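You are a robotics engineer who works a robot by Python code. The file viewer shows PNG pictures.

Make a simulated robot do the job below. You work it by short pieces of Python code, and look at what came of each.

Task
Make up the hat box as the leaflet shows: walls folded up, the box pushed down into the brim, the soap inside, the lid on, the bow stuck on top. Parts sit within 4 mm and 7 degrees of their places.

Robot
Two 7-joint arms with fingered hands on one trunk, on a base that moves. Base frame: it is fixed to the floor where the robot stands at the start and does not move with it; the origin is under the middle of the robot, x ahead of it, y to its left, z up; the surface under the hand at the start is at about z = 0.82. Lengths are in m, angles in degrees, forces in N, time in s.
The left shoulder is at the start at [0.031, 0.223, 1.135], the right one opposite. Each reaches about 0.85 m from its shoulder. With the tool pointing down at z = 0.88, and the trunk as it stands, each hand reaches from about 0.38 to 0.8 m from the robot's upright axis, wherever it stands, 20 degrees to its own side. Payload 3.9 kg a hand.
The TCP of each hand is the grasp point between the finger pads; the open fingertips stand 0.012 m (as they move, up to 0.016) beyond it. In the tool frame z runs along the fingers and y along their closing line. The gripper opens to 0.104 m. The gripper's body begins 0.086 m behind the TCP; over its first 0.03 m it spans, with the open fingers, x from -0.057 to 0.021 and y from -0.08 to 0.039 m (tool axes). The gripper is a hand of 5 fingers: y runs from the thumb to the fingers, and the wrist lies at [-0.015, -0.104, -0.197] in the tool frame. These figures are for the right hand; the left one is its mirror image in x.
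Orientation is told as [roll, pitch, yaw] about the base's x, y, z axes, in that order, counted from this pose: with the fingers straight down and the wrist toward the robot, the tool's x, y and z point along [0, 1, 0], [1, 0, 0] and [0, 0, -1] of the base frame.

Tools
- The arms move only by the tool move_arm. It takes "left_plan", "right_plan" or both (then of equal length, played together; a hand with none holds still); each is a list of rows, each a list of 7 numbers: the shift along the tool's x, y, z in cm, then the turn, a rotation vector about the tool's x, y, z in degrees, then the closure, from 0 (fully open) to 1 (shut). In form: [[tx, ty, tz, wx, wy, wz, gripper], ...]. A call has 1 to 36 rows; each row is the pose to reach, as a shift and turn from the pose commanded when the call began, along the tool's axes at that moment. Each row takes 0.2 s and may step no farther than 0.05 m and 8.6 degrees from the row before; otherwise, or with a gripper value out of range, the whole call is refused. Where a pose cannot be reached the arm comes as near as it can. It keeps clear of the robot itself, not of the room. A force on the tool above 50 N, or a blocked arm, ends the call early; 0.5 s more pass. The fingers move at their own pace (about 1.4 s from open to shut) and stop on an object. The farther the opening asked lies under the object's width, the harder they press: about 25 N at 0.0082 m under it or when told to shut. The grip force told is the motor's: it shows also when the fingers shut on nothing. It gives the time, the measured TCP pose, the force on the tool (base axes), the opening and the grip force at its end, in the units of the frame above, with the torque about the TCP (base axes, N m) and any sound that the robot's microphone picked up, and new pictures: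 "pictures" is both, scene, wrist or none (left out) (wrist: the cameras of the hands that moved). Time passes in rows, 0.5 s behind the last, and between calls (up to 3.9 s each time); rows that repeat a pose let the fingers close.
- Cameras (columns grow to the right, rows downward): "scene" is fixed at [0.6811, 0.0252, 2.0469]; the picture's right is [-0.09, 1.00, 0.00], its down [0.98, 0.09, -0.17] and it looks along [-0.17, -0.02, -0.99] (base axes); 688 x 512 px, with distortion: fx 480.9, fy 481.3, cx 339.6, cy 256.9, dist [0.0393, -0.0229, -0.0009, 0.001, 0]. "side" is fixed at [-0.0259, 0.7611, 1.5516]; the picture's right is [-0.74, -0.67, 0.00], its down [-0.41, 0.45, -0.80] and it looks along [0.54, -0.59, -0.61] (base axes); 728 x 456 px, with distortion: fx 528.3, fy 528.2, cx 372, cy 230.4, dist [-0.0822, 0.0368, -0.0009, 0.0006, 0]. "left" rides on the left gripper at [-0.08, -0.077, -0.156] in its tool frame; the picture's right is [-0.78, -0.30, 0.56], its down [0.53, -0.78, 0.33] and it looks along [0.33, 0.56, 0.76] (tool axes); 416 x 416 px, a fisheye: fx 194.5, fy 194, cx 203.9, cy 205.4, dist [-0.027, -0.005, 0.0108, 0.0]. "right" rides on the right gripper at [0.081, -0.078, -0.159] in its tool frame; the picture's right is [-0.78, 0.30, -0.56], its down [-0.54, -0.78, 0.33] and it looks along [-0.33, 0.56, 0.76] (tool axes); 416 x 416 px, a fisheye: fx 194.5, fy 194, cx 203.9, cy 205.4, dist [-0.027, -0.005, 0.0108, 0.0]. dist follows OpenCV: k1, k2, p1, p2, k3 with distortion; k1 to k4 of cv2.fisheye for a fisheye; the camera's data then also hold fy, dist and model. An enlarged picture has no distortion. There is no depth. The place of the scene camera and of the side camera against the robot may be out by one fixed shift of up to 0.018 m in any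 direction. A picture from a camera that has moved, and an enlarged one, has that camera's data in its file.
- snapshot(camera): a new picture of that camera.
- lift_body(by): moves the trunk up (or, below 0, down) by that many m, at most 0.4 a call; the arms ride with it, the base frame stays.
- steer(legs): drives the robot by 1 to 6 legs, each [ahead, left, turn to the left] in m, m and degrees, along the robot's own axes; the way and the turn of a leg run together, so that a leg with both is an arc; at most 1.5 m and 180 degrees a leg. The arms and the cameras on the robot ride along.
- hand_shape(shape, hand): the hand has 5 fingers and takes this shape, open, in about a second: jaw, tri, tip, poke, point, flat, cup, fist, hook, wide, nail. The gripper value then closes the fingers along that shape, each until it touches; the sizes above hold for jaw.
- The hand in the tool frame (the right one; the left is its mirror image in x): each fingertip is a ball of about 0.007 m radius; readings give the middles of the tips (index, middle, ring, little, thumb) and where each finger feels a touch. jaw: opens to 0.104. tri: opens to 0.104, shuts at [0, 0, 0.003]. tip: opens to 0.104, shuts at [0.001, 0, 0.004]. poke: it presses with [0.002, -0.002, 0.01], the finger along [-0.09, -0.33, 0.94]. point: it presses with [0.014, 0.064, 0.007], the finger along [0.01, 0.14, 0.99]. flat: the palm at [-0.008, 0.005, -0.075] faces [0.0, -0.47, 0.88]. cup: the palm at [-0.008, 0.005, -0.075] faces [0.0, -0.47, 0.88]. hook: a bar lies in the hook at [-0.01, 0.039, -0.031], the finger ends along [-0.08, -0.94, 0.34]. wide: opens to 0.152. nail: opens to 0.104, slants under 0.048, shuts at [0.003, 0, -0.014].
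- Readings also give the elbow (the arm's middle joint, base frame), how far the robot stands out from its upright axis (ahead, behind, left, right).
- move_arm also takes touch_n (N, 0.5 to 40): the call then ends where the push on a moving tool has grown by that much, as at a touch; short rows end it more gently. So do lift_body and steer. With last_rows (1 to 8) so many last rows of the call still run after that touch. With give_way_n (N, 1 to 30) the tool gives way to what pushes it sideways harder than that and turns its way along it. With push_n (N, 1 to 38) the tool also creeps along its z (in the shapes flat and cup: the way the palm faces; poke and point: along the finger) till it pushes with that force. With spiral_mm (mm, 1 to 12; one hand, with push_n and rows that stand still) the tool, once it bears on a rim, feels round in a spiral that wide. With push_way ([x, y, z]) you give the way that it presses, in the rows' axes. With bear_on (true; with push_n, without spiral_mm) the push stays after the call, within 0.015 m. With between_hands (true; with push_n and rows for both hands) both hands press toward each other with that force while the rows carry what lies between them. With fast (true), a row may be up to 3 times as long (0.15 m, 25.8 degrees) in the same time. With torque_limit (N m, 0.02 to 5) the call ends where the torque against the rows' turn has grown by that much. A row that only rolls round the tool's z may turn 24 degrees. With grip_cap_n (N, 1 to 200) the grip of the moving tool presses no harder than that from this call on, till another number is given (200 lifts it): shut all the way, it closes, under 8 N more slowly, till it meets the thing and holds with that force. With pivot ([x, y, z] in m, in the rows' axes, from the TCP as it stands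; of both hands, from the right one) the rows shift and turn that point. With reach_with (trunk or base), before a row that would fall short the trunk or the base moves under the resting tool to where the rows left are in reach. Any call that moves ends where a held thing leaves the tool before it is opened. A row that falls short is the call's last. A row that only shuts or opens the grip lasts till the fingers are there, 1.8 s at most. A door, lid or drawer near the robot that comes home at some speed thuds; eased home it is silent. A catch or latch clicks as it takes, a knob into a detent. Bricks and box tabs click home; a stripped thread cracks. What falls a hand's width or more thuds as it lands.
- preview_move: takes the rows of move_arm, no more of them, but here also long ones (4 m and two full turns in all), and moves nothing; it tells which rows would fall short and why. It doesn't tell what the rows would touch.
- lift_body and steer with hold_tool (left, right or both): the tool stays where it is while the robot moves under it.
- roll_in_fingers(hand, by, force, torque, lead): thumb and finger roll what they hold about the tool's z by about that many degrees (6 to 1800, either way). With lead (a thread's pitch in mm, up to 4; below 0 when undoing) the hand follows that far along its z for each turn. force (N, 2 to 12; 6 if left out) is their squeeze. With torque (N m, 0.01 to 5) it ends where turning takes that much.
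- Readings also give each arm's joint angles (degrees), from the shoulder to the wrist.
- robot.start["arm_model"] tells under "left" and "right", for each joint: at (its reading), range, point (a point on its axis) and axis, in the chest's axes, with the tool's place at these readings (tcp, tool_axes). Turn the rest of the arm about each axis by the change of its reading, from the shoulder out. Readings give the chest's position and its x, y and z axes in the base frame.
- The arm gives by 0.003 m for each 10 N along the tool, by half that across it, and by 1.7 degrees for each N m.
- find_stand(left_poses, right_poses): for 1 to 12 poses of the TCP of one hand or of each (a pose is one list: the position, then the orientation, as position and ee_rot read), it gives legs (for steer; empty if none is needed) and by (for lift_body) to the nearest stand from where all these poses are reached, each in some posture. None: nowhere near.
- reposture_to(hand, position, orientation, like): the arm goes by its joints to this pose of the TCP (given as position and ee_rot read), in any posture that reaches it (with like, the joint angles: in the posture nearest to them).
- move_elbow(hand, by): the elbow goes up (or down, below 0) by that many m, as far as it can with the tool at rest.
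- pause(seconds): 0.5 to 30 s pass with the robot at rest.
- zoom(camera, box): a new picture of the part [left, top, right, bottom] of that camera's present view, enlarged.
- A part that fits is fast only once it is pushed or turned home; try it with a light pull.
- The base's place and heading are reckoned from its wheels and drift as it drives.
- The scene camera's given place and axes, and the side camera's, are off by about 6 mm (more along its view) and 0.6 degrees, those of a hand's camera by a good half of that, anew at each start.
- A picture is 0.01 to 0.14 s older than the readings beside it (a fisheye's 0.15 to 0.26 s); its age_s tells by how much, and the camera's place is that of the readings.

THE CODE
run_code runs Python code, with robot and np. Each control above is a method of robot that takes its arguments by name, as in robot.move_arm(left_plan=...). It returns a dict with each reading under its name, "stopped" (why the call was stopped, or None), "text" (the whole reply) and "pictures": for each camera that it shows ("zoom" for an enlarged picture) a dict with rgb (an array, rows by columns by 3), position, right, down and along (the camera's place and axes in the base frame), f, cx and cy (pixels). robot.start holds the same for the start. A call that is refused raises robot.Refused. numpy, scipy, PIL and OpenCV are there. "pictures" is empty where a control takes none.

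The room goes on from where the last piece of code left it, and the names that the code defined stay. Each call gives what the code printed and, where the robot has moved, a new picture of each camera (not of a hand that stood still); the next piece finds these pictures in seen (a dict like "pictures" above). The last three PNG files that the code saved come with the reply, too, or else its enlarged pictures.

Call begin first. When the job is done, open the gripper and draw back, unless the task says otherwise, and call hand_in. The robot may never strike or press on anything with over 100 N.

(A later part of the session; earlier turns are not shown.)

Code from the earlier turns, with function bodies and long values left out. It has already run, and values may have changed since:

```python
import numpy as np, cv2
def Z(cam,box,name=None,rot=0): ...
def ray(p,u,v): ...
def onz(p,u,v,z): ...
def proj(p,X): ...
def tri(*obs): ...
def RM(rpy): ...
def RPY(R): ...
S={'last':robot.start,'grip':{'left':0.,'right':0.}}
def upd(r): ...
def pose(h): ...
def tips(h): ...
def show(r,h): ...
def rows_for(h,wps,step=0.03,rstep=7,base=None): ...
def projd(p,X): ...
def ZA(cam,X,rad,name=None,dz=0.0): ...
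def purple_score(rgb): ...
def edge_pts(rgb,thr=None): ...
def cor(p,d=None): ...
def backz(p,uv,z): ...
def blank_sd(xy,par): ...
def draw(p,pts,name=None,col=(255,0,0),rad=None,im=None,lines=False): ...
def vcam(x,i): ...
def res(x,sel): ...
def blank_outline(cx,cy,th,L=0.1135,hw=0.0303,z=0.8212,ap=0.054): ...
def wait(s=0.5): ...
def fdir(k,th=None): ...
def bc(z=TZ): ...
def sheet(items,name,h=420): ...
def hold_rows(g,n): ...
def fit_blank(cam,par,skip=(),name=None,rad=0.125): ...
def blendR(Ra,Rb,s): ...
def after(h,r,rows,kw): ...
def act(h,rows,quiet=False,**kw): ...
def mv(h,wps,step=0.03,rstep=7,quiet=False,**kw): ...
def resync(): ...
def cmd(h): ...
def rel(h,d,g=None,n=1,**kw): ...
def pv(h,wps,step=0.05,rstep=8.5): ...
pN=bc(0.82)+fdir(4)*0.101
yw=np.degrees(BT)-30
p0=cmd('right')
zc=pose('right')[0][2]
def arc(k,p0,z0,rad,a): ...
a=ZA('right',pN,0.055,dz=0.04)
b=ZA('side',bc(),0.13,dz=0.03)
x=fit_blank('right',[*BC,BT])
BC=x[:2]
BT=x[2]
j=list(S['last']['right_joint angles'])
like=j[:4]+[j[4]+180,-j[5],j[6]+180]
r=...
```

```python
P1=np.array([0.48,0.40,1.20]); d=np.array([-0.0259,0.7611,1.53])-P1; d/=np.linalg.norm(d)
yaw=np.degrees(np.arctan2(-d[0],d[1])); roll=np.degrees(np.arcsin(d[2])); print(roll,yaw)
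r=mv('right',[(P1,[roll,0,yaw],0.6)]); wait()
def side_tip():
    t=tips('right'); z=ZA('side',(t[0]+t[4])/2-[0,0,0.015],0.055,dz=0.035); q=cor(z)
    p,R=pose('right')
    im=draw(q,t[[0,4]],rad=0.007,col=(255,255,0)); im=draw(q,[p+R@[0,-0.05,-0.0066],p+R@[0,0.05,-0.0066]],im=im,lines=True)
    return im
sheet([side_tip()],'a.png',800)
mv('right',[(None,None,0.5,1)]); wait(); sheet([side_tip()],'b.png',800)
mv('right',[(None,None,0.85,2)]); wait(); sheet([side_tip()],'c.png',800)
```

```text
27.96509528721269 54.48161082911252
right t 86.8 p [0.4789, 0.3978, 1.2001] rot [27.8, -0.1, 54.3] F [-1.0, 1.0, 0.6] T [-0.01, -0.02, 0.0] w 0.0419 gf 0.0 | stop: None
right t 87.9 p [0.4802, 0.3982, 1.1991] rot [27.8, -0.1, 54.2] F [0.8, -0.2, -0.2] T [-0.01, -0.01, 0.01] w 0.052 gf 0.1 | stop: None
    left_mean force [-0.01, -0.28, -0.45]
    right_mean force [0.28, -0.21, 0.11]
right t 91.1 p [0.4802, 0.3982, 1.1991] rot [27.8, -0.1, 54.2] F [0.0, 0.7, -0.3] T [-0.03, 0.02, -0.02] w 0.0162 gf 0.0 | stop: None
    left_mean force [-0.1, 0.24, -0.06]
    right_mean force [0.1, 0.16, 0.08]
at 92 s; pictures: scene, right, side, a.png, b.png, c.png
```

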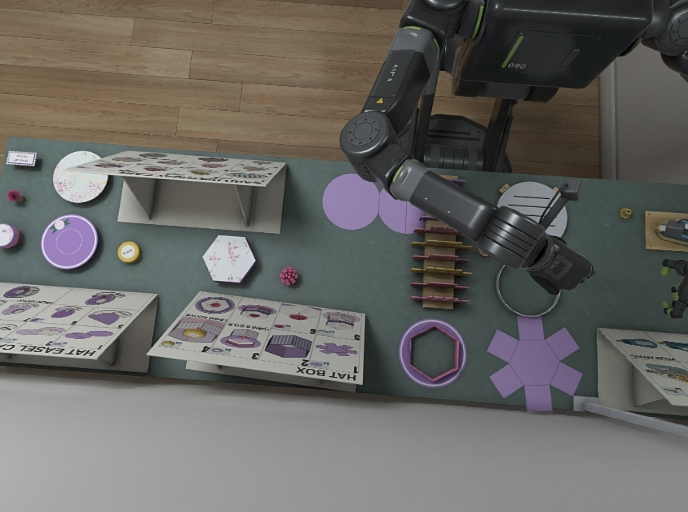

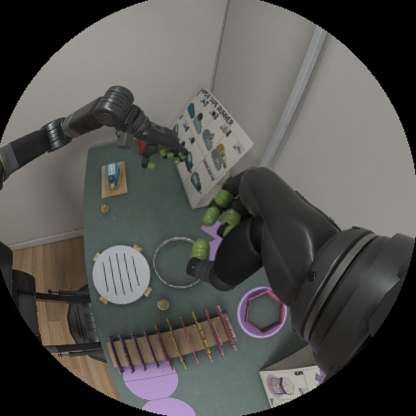

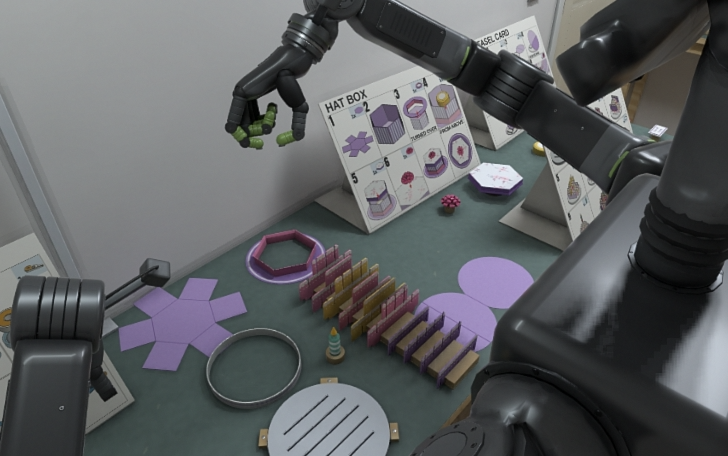

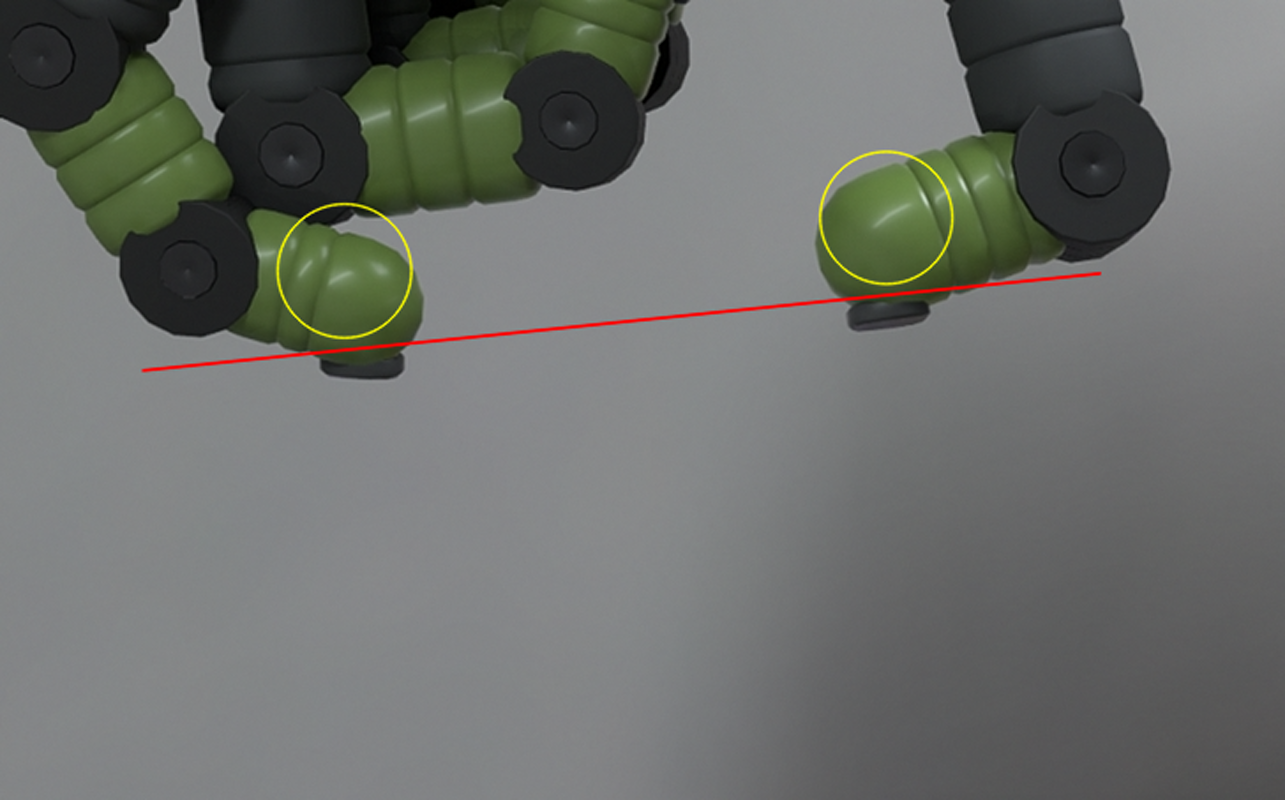

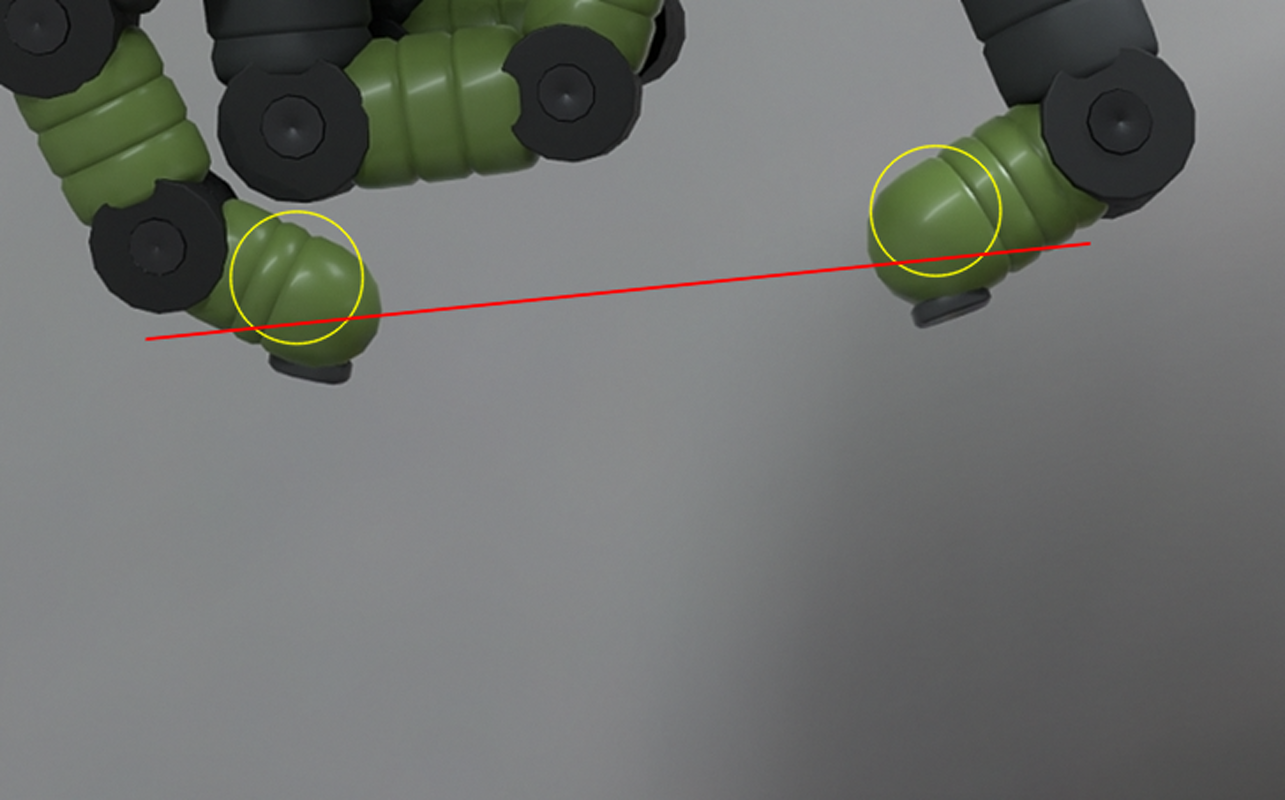

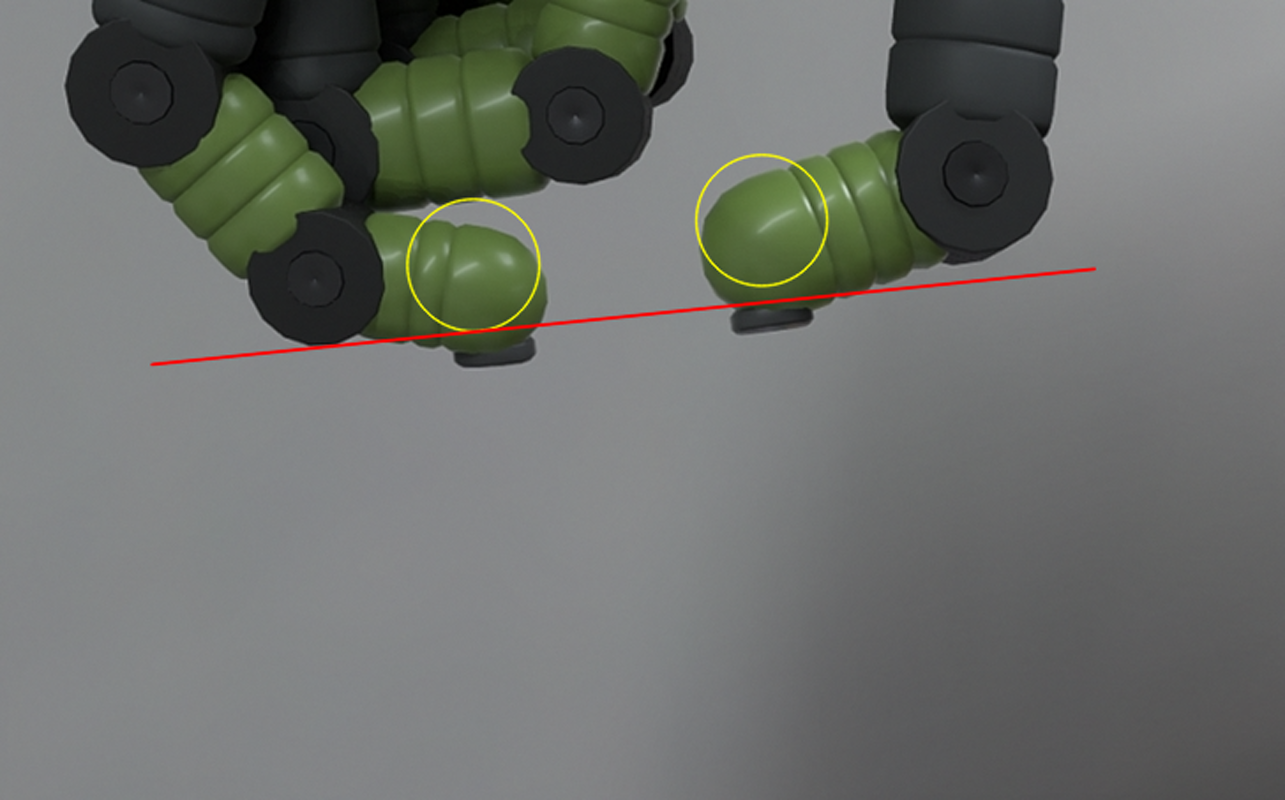

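```python
mv('right',[([0.55,0.25,1.05],[0,0,45],0.52)])
r=upd(robot.hand_shape(shape='poke',hand='left')); S['grip']['left']=0; print(r['left_fingertips'],r['left_grip_width'])
ph=bc()-fdir(4)*0.028; print(ph)
r=mv('left',[([0.62,0.58,1.0],[0,0,-25],None),([*ph[:2],0.93],None,None),([*ph[:2],0.85],None,None)]); wait()
print(tips('left'),r['left_elbow'])
x=fit_blank('left',[*BC,BT],name='a.png',skip=(3,)); x2=fit_blank('right',[*BC,BT],skip=(3,1,2))
```

```text
right t 93.7 p [0.5528, 0.2497, 1.0474] rot [0.0, 0.3, 45.2] F [-0.3, -0.2, 0.0] T [-0.01, -0.01, 0.03] w 0.0497 gf 0.0 | stop: None
[[-0.0021, 0.0063, 0.0049], [0.0091, -0.0034, -0.0414], [0.0251, -0.0062, -0.05], [0.0391, -0.0097, -0.0581], [-0.0104, 0.0, -0.0384]] 0.0
[0.6877 0.5308 0.82  ]
left t 99.1 p [0.6874, 0.5305, 0.8513] rot [0.4, -0.1, -25.0] F [-0.2, 0.0, 0.4] T [0.01, -0.02, 0.02] w 0.0 gf 0.0 | stop: None
[[0.6869 0.528  0.847 ]
 [0.6874 0.5397 0.8978]
 [0.6917 0.5549 0.9062]
 [0.6947 0.5667 0.9121]
 [0.6828 0.5253 0.8917]] [0.3046, 0.6688, 1.0554]
blank left [0.6766 0.5027] 7.384214934968721 198 345
blank right [0.6786 0.5046] 7.040625965062552 209 484
at 100 s; pictures: scene, right, left, side, a.png
```

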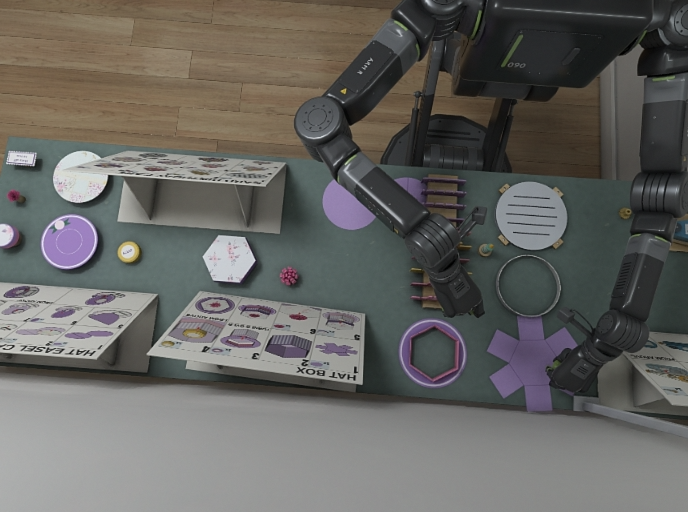

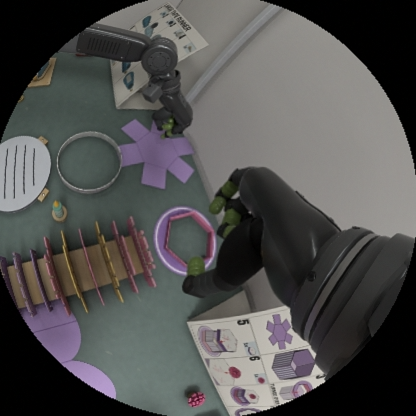

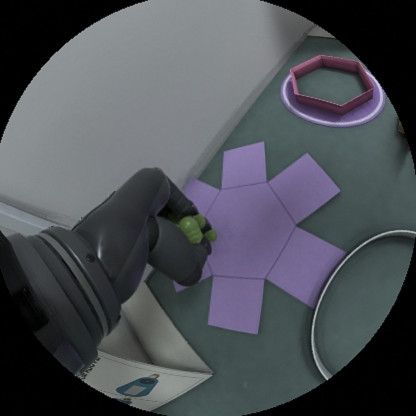

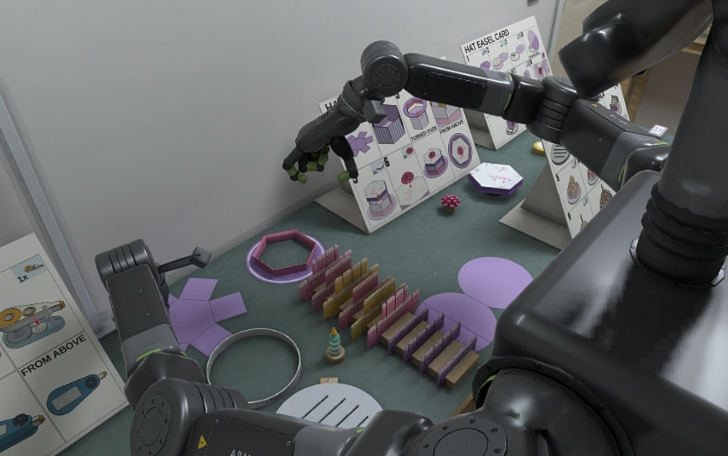

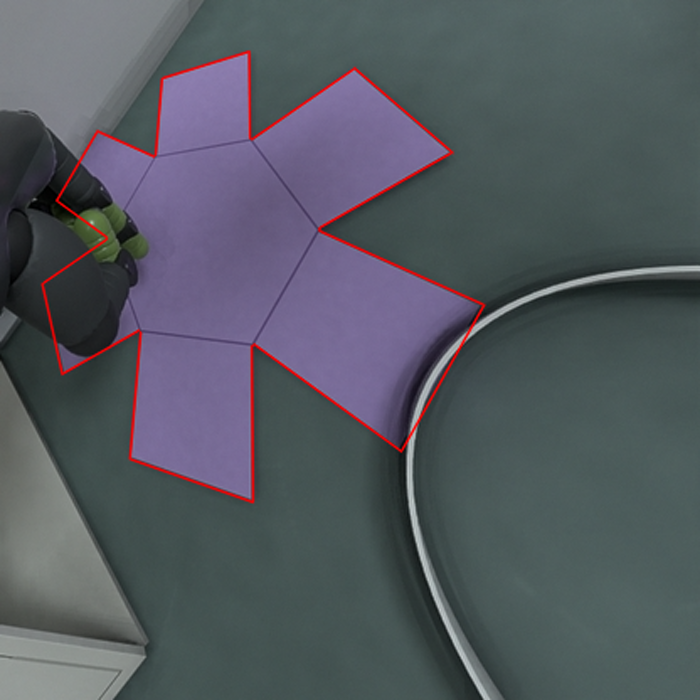

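```python
BC=np.array([0.677,0.504]); BT=np.radians(7.3)
r=mv('left',[([*ph[:2],0.82],None,None)],step=0.003,touch_n=2)
r=act('left',hold_rows(0,6),push_n=6,push_way=[0,0,1],bear_on=True)
NT={'right':np.array([-0.001,-0.0295,-0.004]),'left':np.array([0.001,-0.0295,-0.004])}
def tcp_for(pt,R,off): return np.array(pt)-R@np.array(off)
k=4; u=fdir(k); yaw=np.degrees(np.arctan2(-u[1],-u[0])); Rn=RM([0,-6,yaw]); print(yaw)
pe=bc()+u*0.120
pv('right',[(tcp_for(pe+[0,0,0.12],Rn,NT['right']),Rn,None),(tcp_for(pe,Rn,NT['right']),Rn,None)])
r=mv('right',[(tcp_for(pe+[0,0,0.12],Rn,NT['right']),Rn,None),(tcp_for(pe+[0,0,0.02],Rn,NT['right']),Rn,None)]); show(r,'left'); print(r['right_elbow'])
```

```text
left t 101.9 p [0.6882, 0.5291, 0.8326] rot [0.4, -0.1, -25.0] F [0.2, 0.4, 1.6] T [-0.02, -0.01, 0.01] w 0.0 gf 0.0 | stop: stopped in row 9 (left hand): the force on the tool changed by as much as was asked; the commanded pose now lies on the row's line, as far along as the tool got
    left_touch [[-0.0045, 0.003, 0.0105], None, None, None, None]
left t 103.4 p [0.6868, 0.5302, 0.831] rot [0.0, -0.1, -25.0] F [1.9, 1.1, 5.8] T [-0.03, -0.03, -0.01] w 0.0 gf 0.0 | stop: None
    left_mean force [0.88, 0.68, 4.09]
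    left_touch [[-0.0053, 0.0037, 0.0102], None, None, None, None]
    right_mean force [0.11, -0.07, -0.24]
67.29999999999997
right hand would fall short: row 8 (row 8: the arm is stretched; short by 0.026 m and 0.0 degrees; the last pose is in reach with the trunk moved by -0.15 m; with reach_with the robot looks for a place from which the rows are in reach)
right fingertips at the last pose, as now bent (base frame): [[0.653, 0.449, 0.835], [0.647, 0.409, 0.865], [0.661, 0.4, 0.872], [0.67, 0.394, 0.879], [0.628, 0.39, 0.828]]
right t 106.5 p [0.6424, 0.4215, 0.8476] rot [0.2, -5.9, 67.3] F [0.3, -0.6, 0.3] T [-0.02, -0.01, -0.03] w 0.0493 gf 0.0 | stop: None
  !! SHORT right [0.0011 0.0004 0.0085]

left t 106.5 p [0.6883, 0.5289, 0.8279] rot [-0.1, 0.1, -25.2] F [1.3, -0.5, 4.6] T [-0.03, 0.05, -0.04] w 0.0 gf 0.1 | stop: None
    left_touch [[-0.006, -0.0051, 0.008], None, None, None, None]
[0.3234, 0.2231, 1.1049]
at 107 s; pictures: scene, right, left, side
```

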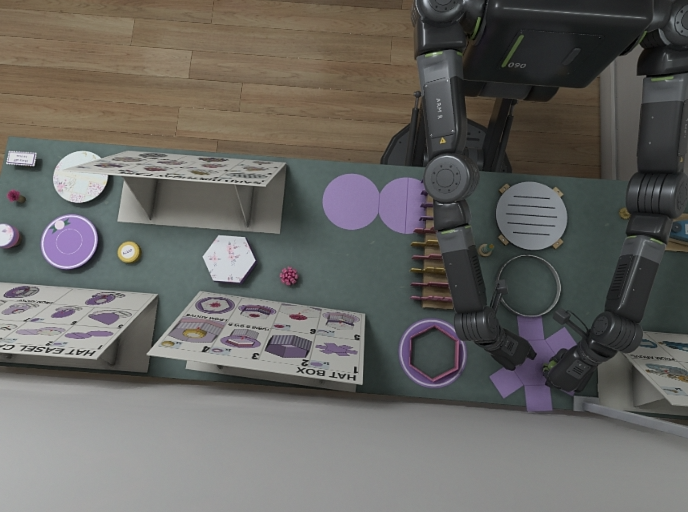

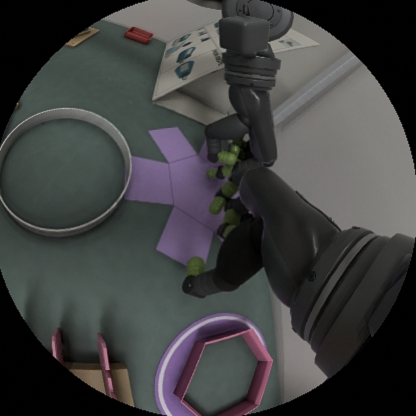

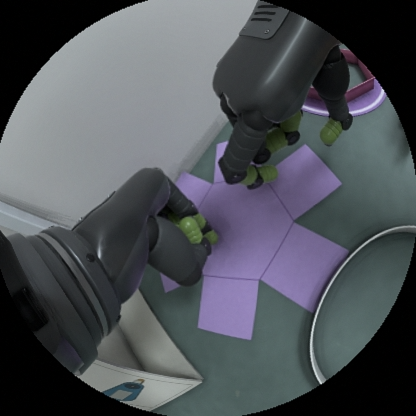

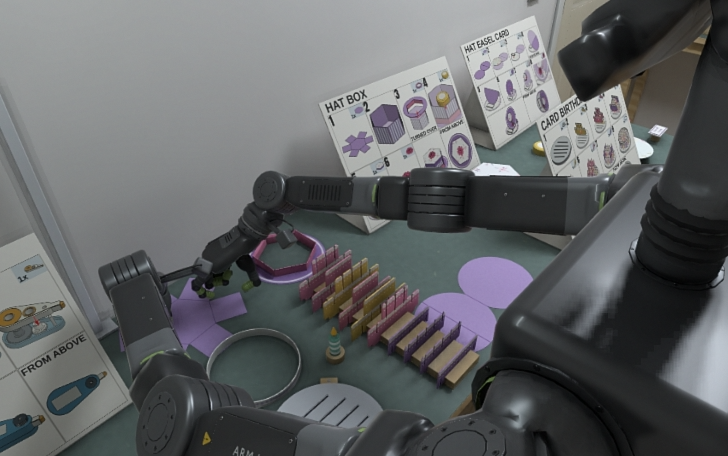

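```python
print(S['last']['left_fingertips'])
resync()
rel('left',[0,0,0.06],n=3); rel('right',[0,-0.01,0.06],n=2)
r=upd(robot.lift_body(by=-0.15,hold_tool='both')); print(r['text']); resync()
wait()
x=fit_blank('left',[*BC,BT],name='a.png',skip=(3,))
```

```text
[[-0.0039, -0.0063, 0.0001], [0.0089, -0.0044, -0.0469], [0.0246, -0.0069, -0.0552], [0.0366, -0.0092, -0.0611], [-0.0061, -0.0025, -0.0409]]
left t 108.2 p [0.6882, 0.529, 0.8859] rot [0.0, 0.2, -25.2] F [-0.2, 0.3, -0.2] T [-0.01, 0.01, 0.01] w 0.0 gf 0.2 | stop: None
right t 109.2 p [0.6407, 0.41, 0.9074] rot [0.2, -5.8, 67.3] F [0.7, 1.7, 0.5] T [0.01, 0.01, -0.01] w 0.0493 gf 0.1 | stop: None
t: 112.2
left_position: [0.687, 0.5281, 0.8889]
left_ee_rot: [0.0, -0.1, -25.0]
left_ft_force: [0.6, 0.4, 0.3]
left_ft_torque: [0.01, 0.02, -0.03]
left_grip_width: 0.0
left_finger_force: 0.1
left_shape: poke
left_fingertips: [[-0.0019, 0.0011, 0.0026], [0.0089, -0.0044, -0.0469], [0.0246, -0.0069, -0.0552], [0.0366, -0.0092, -0.0611], [-0.0061, -0.0025, -0.0409]]
left_joint angles: [81.5, 22.4, -42.4, 71.0, 51.9, -81.8, 6.3]
left_elbow: [0.3572, 0.7115, 0.9543]
right_position: [0.6415, 0.41, 0.9074]
right_ee_rot: [0.1, -5.9, 67.3]
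right_ft_force: [-0.1, 1.1, 0.9]
right_ft_torque: [0.0, 0.0, 0.01]
right_grip_width: 0.0493
right_finger_force: 0.0
right_shape: nail
right_fingertips: [[0.0008, 0.032, -0.0134], [-0.0096, -0.0044, -0.0469], [-0.0246, -0.0067, -0.0546], [-0.0361, -0.0079, -0.0626], [0.0009, -0.0332, -0.0131]]
right_joint angles: [98.2, 14.7, -73.3, 61.5, 96.8, -63.2, -24.2]
right_elbow: [0.3841, 0.092, 1.0309]
trunk travel left (down, up): [-0.163, 0.228]
robot x, y, heading: [-0.002, 0.3827, -0.0]
stands out: [0.739, 0.426, 0.415, 0.364]
chest position: [0.0247, 0.3827, 1.045]
chest axes: [[0.9825, -0.0023, -0.1863], [0.0023, 1.0, -0.0005], [0.1863, 0.0, 0.9825]]
blank left [0.6765 0.5035] 7.130981127388861 207 381
at 113 s; pictures: scene, right, left, side, a.png
```

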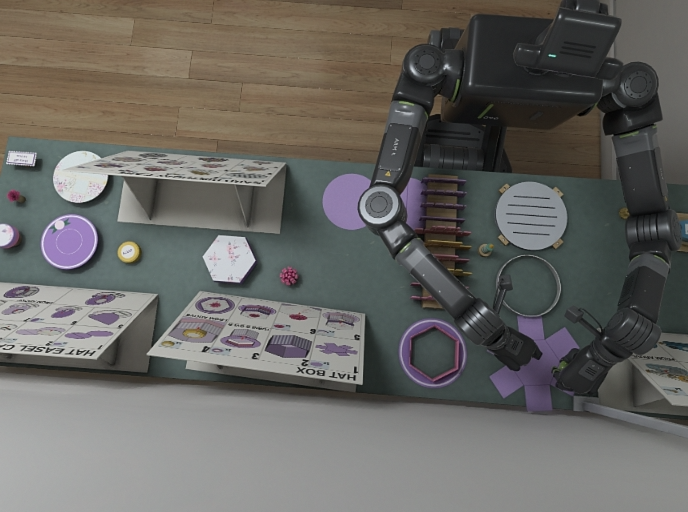

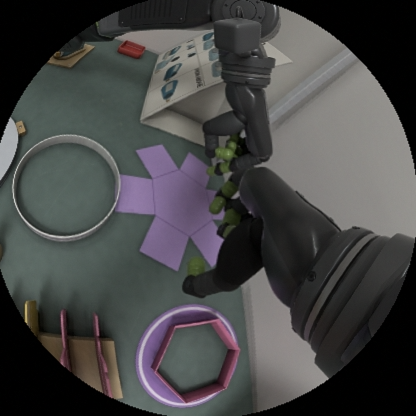

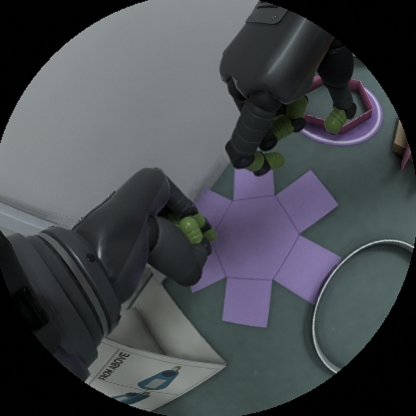

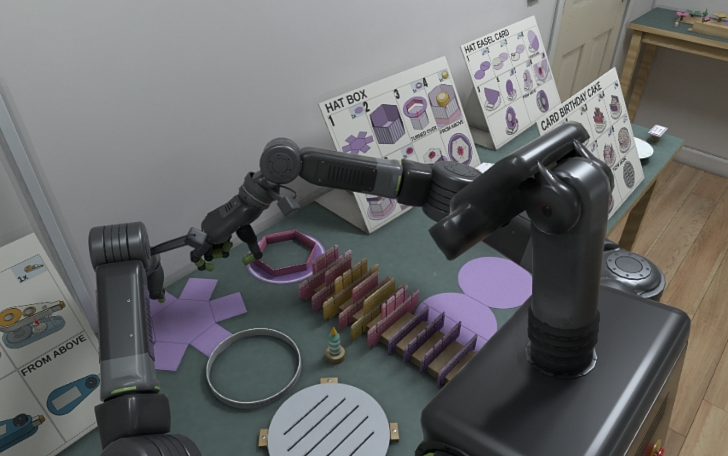

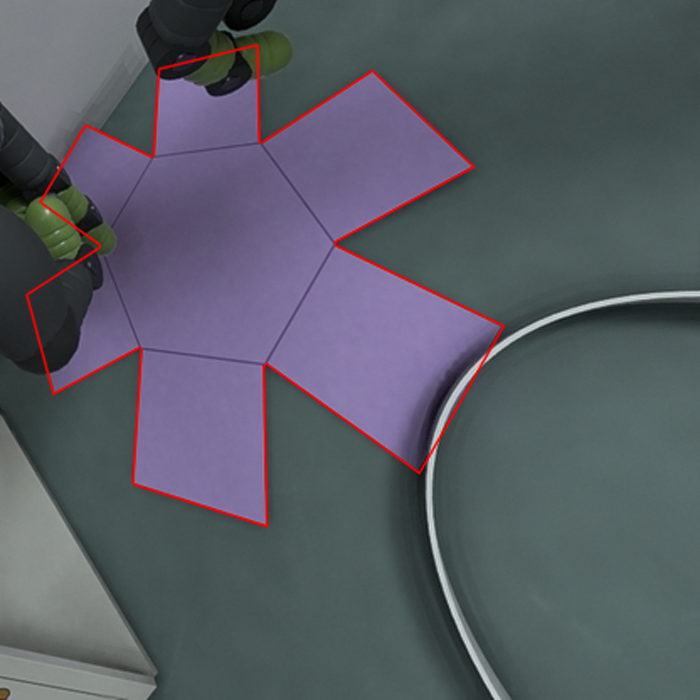

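```python
ph=bc()-fdir(4)*0.03
r=mv('left',[([*ph[:2],0.845],[0,-15,-25],None)])
r=mv('left',[([*ph[:2],0.82],None,None)],step=0.003,touch_n=2)
r=act('left',hold_rows(0,6),push_n=5,push_way=[0,0.26,0.966][:1]+[-0.26,0.966],bear_on=True); print(r['left_fingertips'][0],r['left_elbow'])
r=mv('right',[(tcp_for(pe+[0,0,0.010],Rn,NT['right']),Rn,None)],step=0.02); show(r,'left')
r=mv('right',[(tcp_for(pe-[0,0,0.006],Rn,NT['right']),Rn,None)],step=0.002,touch_n=1.5)
def touch_w(r,h):
    p,R=pose(h); return [None if t is None else np.round(p+R@np.array(t),4) for t in r.get(h+'_touch',[])]
print(touch_w(r,'right'), pe)
wait()
a=ZA('left',pe,0.05,dz=0.02); b=ZA('side',pe,0.05,dz=0.02); c=ZA('right',pe,0.04,dz=0.02)
sheet([a,c],'a.png',600); sheet([b],'b.png',600)
```

```text
left t 113.7 p [0.6924, 0.5336, 0.8431] rot [0.0, -14.8, -25.0] F [0.4, 0.3, 0.3] T [0.01, 0.0, 0.04] w 0.0 gf 0.2 | stop: None
left t 116.2 p [0.6919, 0.5366, 0.8393] rot [0.7, -15.5, -25.0] F [-0.9, 0.7, 0.9] T [0.0, 0.01, 0.05] w 0.0 gf 0.1 | stop: stopped in row 7 (left hand): the arm was blocked (forearm on something outside); the commanded pose is now the measured one
left t 117.7 p [0.6921, 0.5366, 0.831] rot [0.7, -15.8, -25.0] F [-0.7, 1.2, 3.6] T [-0.02, -0.04, 0.01] w 0.0 gf 0.1 | stop: None
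    left_mean force [-0.12, 0.03, 0.92]
    left_touch [[-0.0052, 0.0032, 0.0116], None, None, None, None]
    right_mean force [0.11, -0.06, 0.09]
[-0.0026, -0.0001, 0.0029] [0.311, 0.7597, 0.8938]
right t 118.9 p [0.6425, 0.4214, 0.827] rot [0.1, -5.9, 67.3] F [0.3, 0.3, -0.4] T [-0.01, -0.01, 0.01] w 0.0493 gf 0.1 | stop: None
left t 118.9 p [0.6924, 0.5368, 0.8308] rot [0.8, -15.8, -25.1] F [0.3, 0.7, 5.9] T [-0.02, -0.02, 0.02] w 0.0 gf 0.1 | stop: None
    left_touch [[-0.005, 0.0028, 0.0109], None, None, None, None]
right t 120.8 p [0.6399, 0.4203, 0.8181] rot [0.2, -5.8, 67.3] F [0.7, 0.1, 0.8] T [-0.02, 0.01, -0.01] w 0.0493 gf 0.0 | stop: stopped in row 7 (right hand): the force on the tool changed by as much as was asked; the commanded pose now lies on the row's line, as far along as the tool got
    right_touch [None, None, None, None, [-0.0034, -0.0282, -0.005]]
[None, None, None, None, array([0.632 , 0.3926, 0.8202])] [0.6307 0.3933 0.82  ]
at 121 s; hardest press of base, trunk or arm so far: 67 N; pictures: scene, right, left, side, a.png, b.png
```

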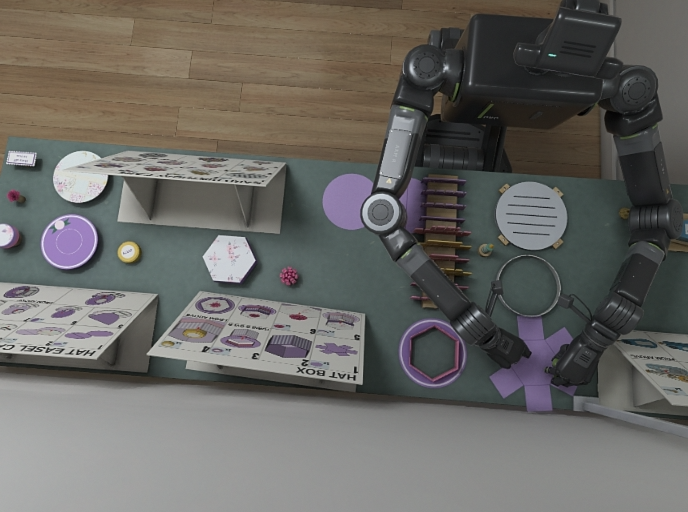

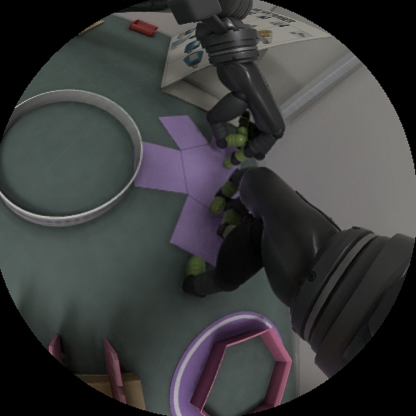

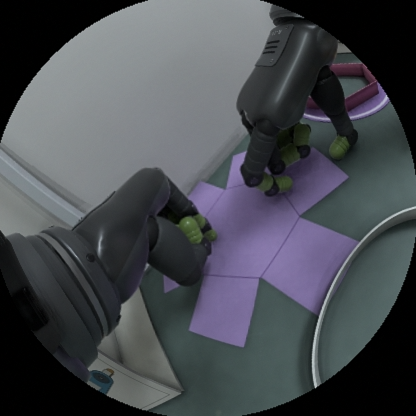

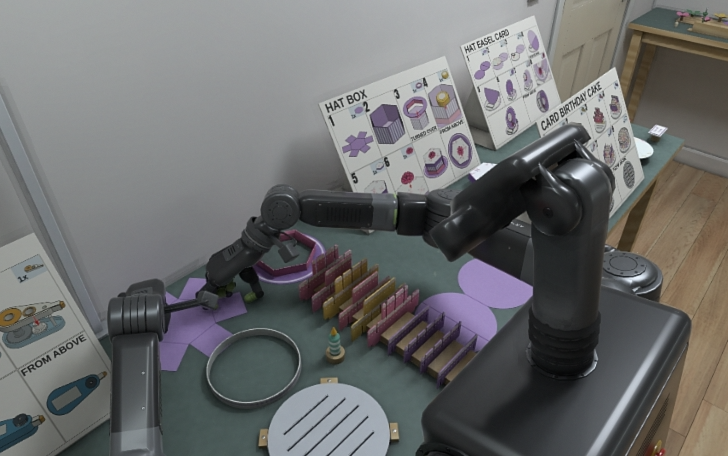

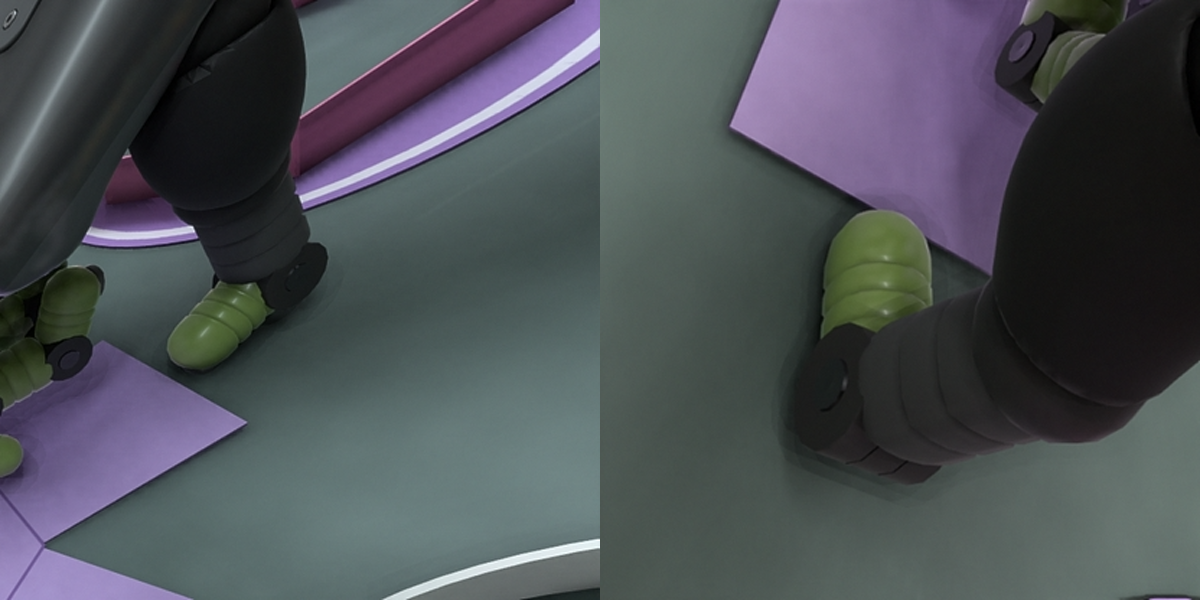

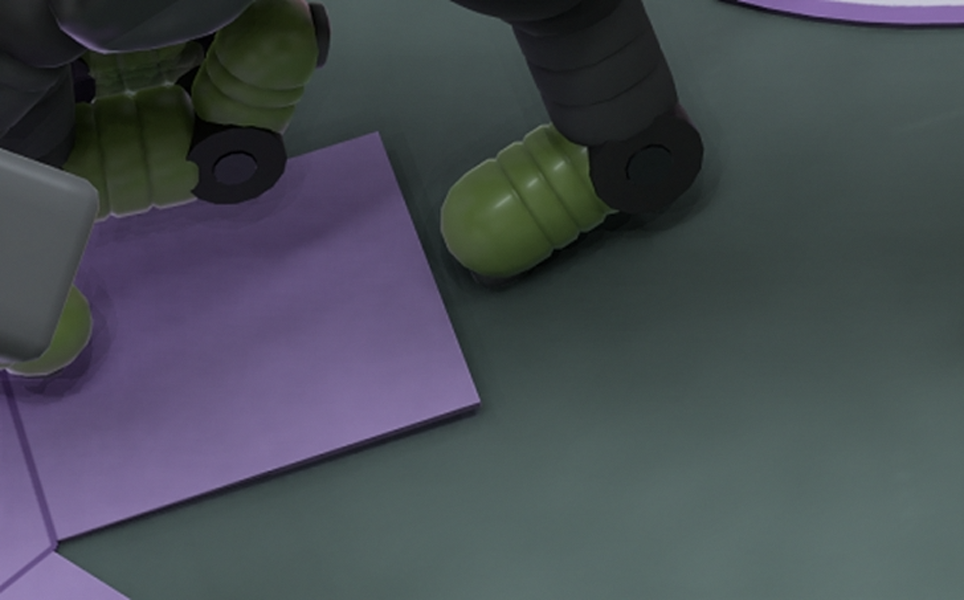

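```python
r=upd(robot.move_elbow(hand='left',by=0.14)); show(r,'left'); print(r['left_elbow'],r['left_joint angles'],r['text'][-300:])
Z('scene',[590,170,688,300],'a.png')
z=robot.start['pictures']['scene']['rgb'][170:300,590:688]; sheet([z,robot.snapshot(camera='scene')['pictures']['scene']['rgb'][170:300,590:688]],'b.png',520)
```

```text
left t 122.2 p [0.6904, 0.5349, 0.8305] rot [0.8, -15.7, -25.0] F [0.0, -0.1, 1.2] T [-0.02, 0.0, 0.02] w 0.0 gf 0.1 | stop: stopped (left hand): the arm was blocked (hand on something outside); the commanded pose is now the measured one
    left_touch [[-0.0029, 0.0042, 0.0108], None, None, None, None]
[0.3121, 0.7716, 0.904] [69.8, 32.7, -47.4, 84.2, 48.6, -57.8, 12.9] position: [0.0248, 0.3815, 1.0443]
chest axes: [[0.9824, -0.0024, -0.1869], [0.0023, 1.0, -0.0004], [0.1869, 0.0, 0.9824]]
hardest press of base, trunk or arm so far: 67 N
stops so far: 2
stopped (left hand): the arm was blocked (hand on something outside); the commanded pose is now the measured one
at 122 s; hardest press of base, trunk or arm so far: 67 N; pictures: scene, side, a.png, b.png
```

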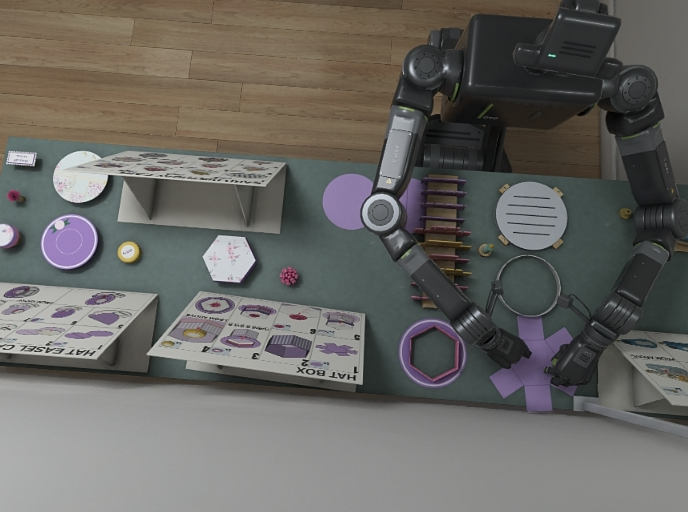

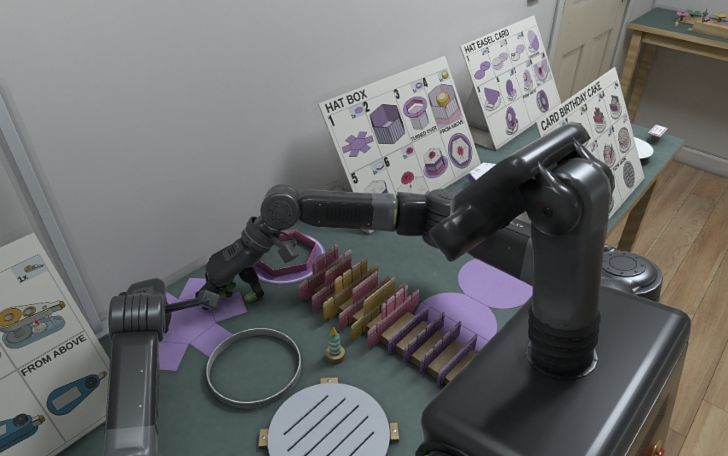

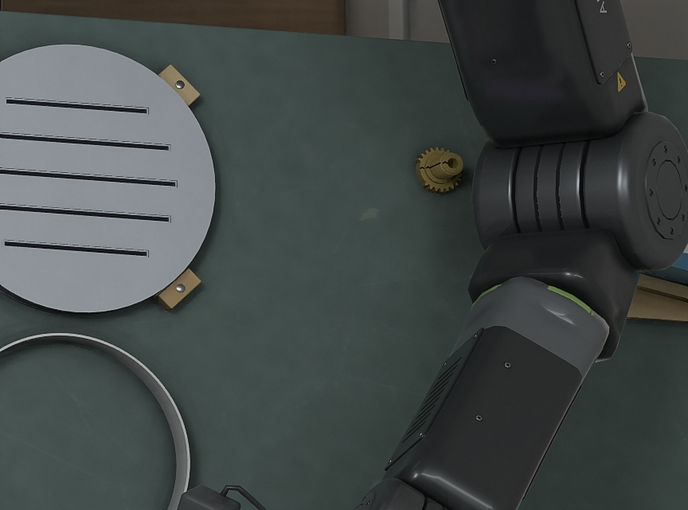

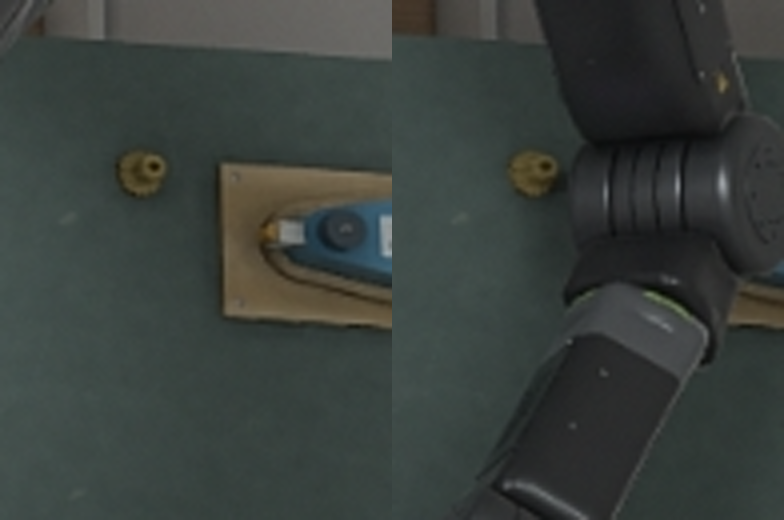

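```python
resync()
rel('left',[0,0,0.05],n=3); print(S['last']['left_elbow'])
rel('right',[0,0,0.04],n=2)
r=upd(robot.move_elbow(hand='left',by=0.12)); show(r,'left'); print(r['left_elbow'],r['left_joint angles'])
r=upd(robot.lift_body(by=0.06,hold_tool='both')); show(r,'left'); print(r['left_elbow'],r['right_elbow'],r['left_joint angles'],r['right_joint angles'],r['chest position'],r['stands out']); resync()
sheet([z,robot.snapshot(camera='scene')['pictures']['scene']['rgb'][170:300,590:688]],'b.png',520)
```

```text
left t 123.3 p [0.6914, 0.5328, 0.881] rot [0.8, -15.7, -25.2] F [0.3, 0.3, 0.6] T [-0.03, -0.01, 0.01] w 0.0 gf 0.1 | stop: None
[0.3236, 0.7669, 0.9268]
right t 124.1 p [0.6419, 0.4213, 0.8579] rot [0.3, -5.8, 67.2] F [0.4, -0.1, -0.2] T [0.01, -0.05, 0.0] w 0.0498 gf 0.0 | stop: None
left t 125.7 p [0.6925, 0.5345, 0.881] rot [0.7, -15.7, -25.0] F [0.2, 0.4, -0.2] T [0.03, -0.03, 0.0] w 0.0 gf 0.0 | stop: None
[0.3232, 0.8045, 1.0446] [101.6, 41.0, -90.3, 84.5, 67.2, -41.7, 29.0]
left t 127.3 p [0.6923, 0.5343, 0.8786] rot [0.8, -15.7, -25.2] F [0.2, -0.1, 0.2] T [0.02, -0.02, 0.05] w 0.0 gf 0.0 | stop: None
[0.3115, 0.7872, 1.0828] [0.358, 0.1273, 1.0393] [92.0, 37.2, -94.1, 76.5, 65.7, -33.2, 27.8] [83.5, 8.9, -73.9, 50.2, 94.7, -55.7, -35.1] [0.0027, 0.3829, 1.1069] [0.733, 0.405, 0.476, 0.331]
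at 127 s; hardest press of base, trunk or arm so far: 67 N; pictures: scene, right, left, side, b.png
```

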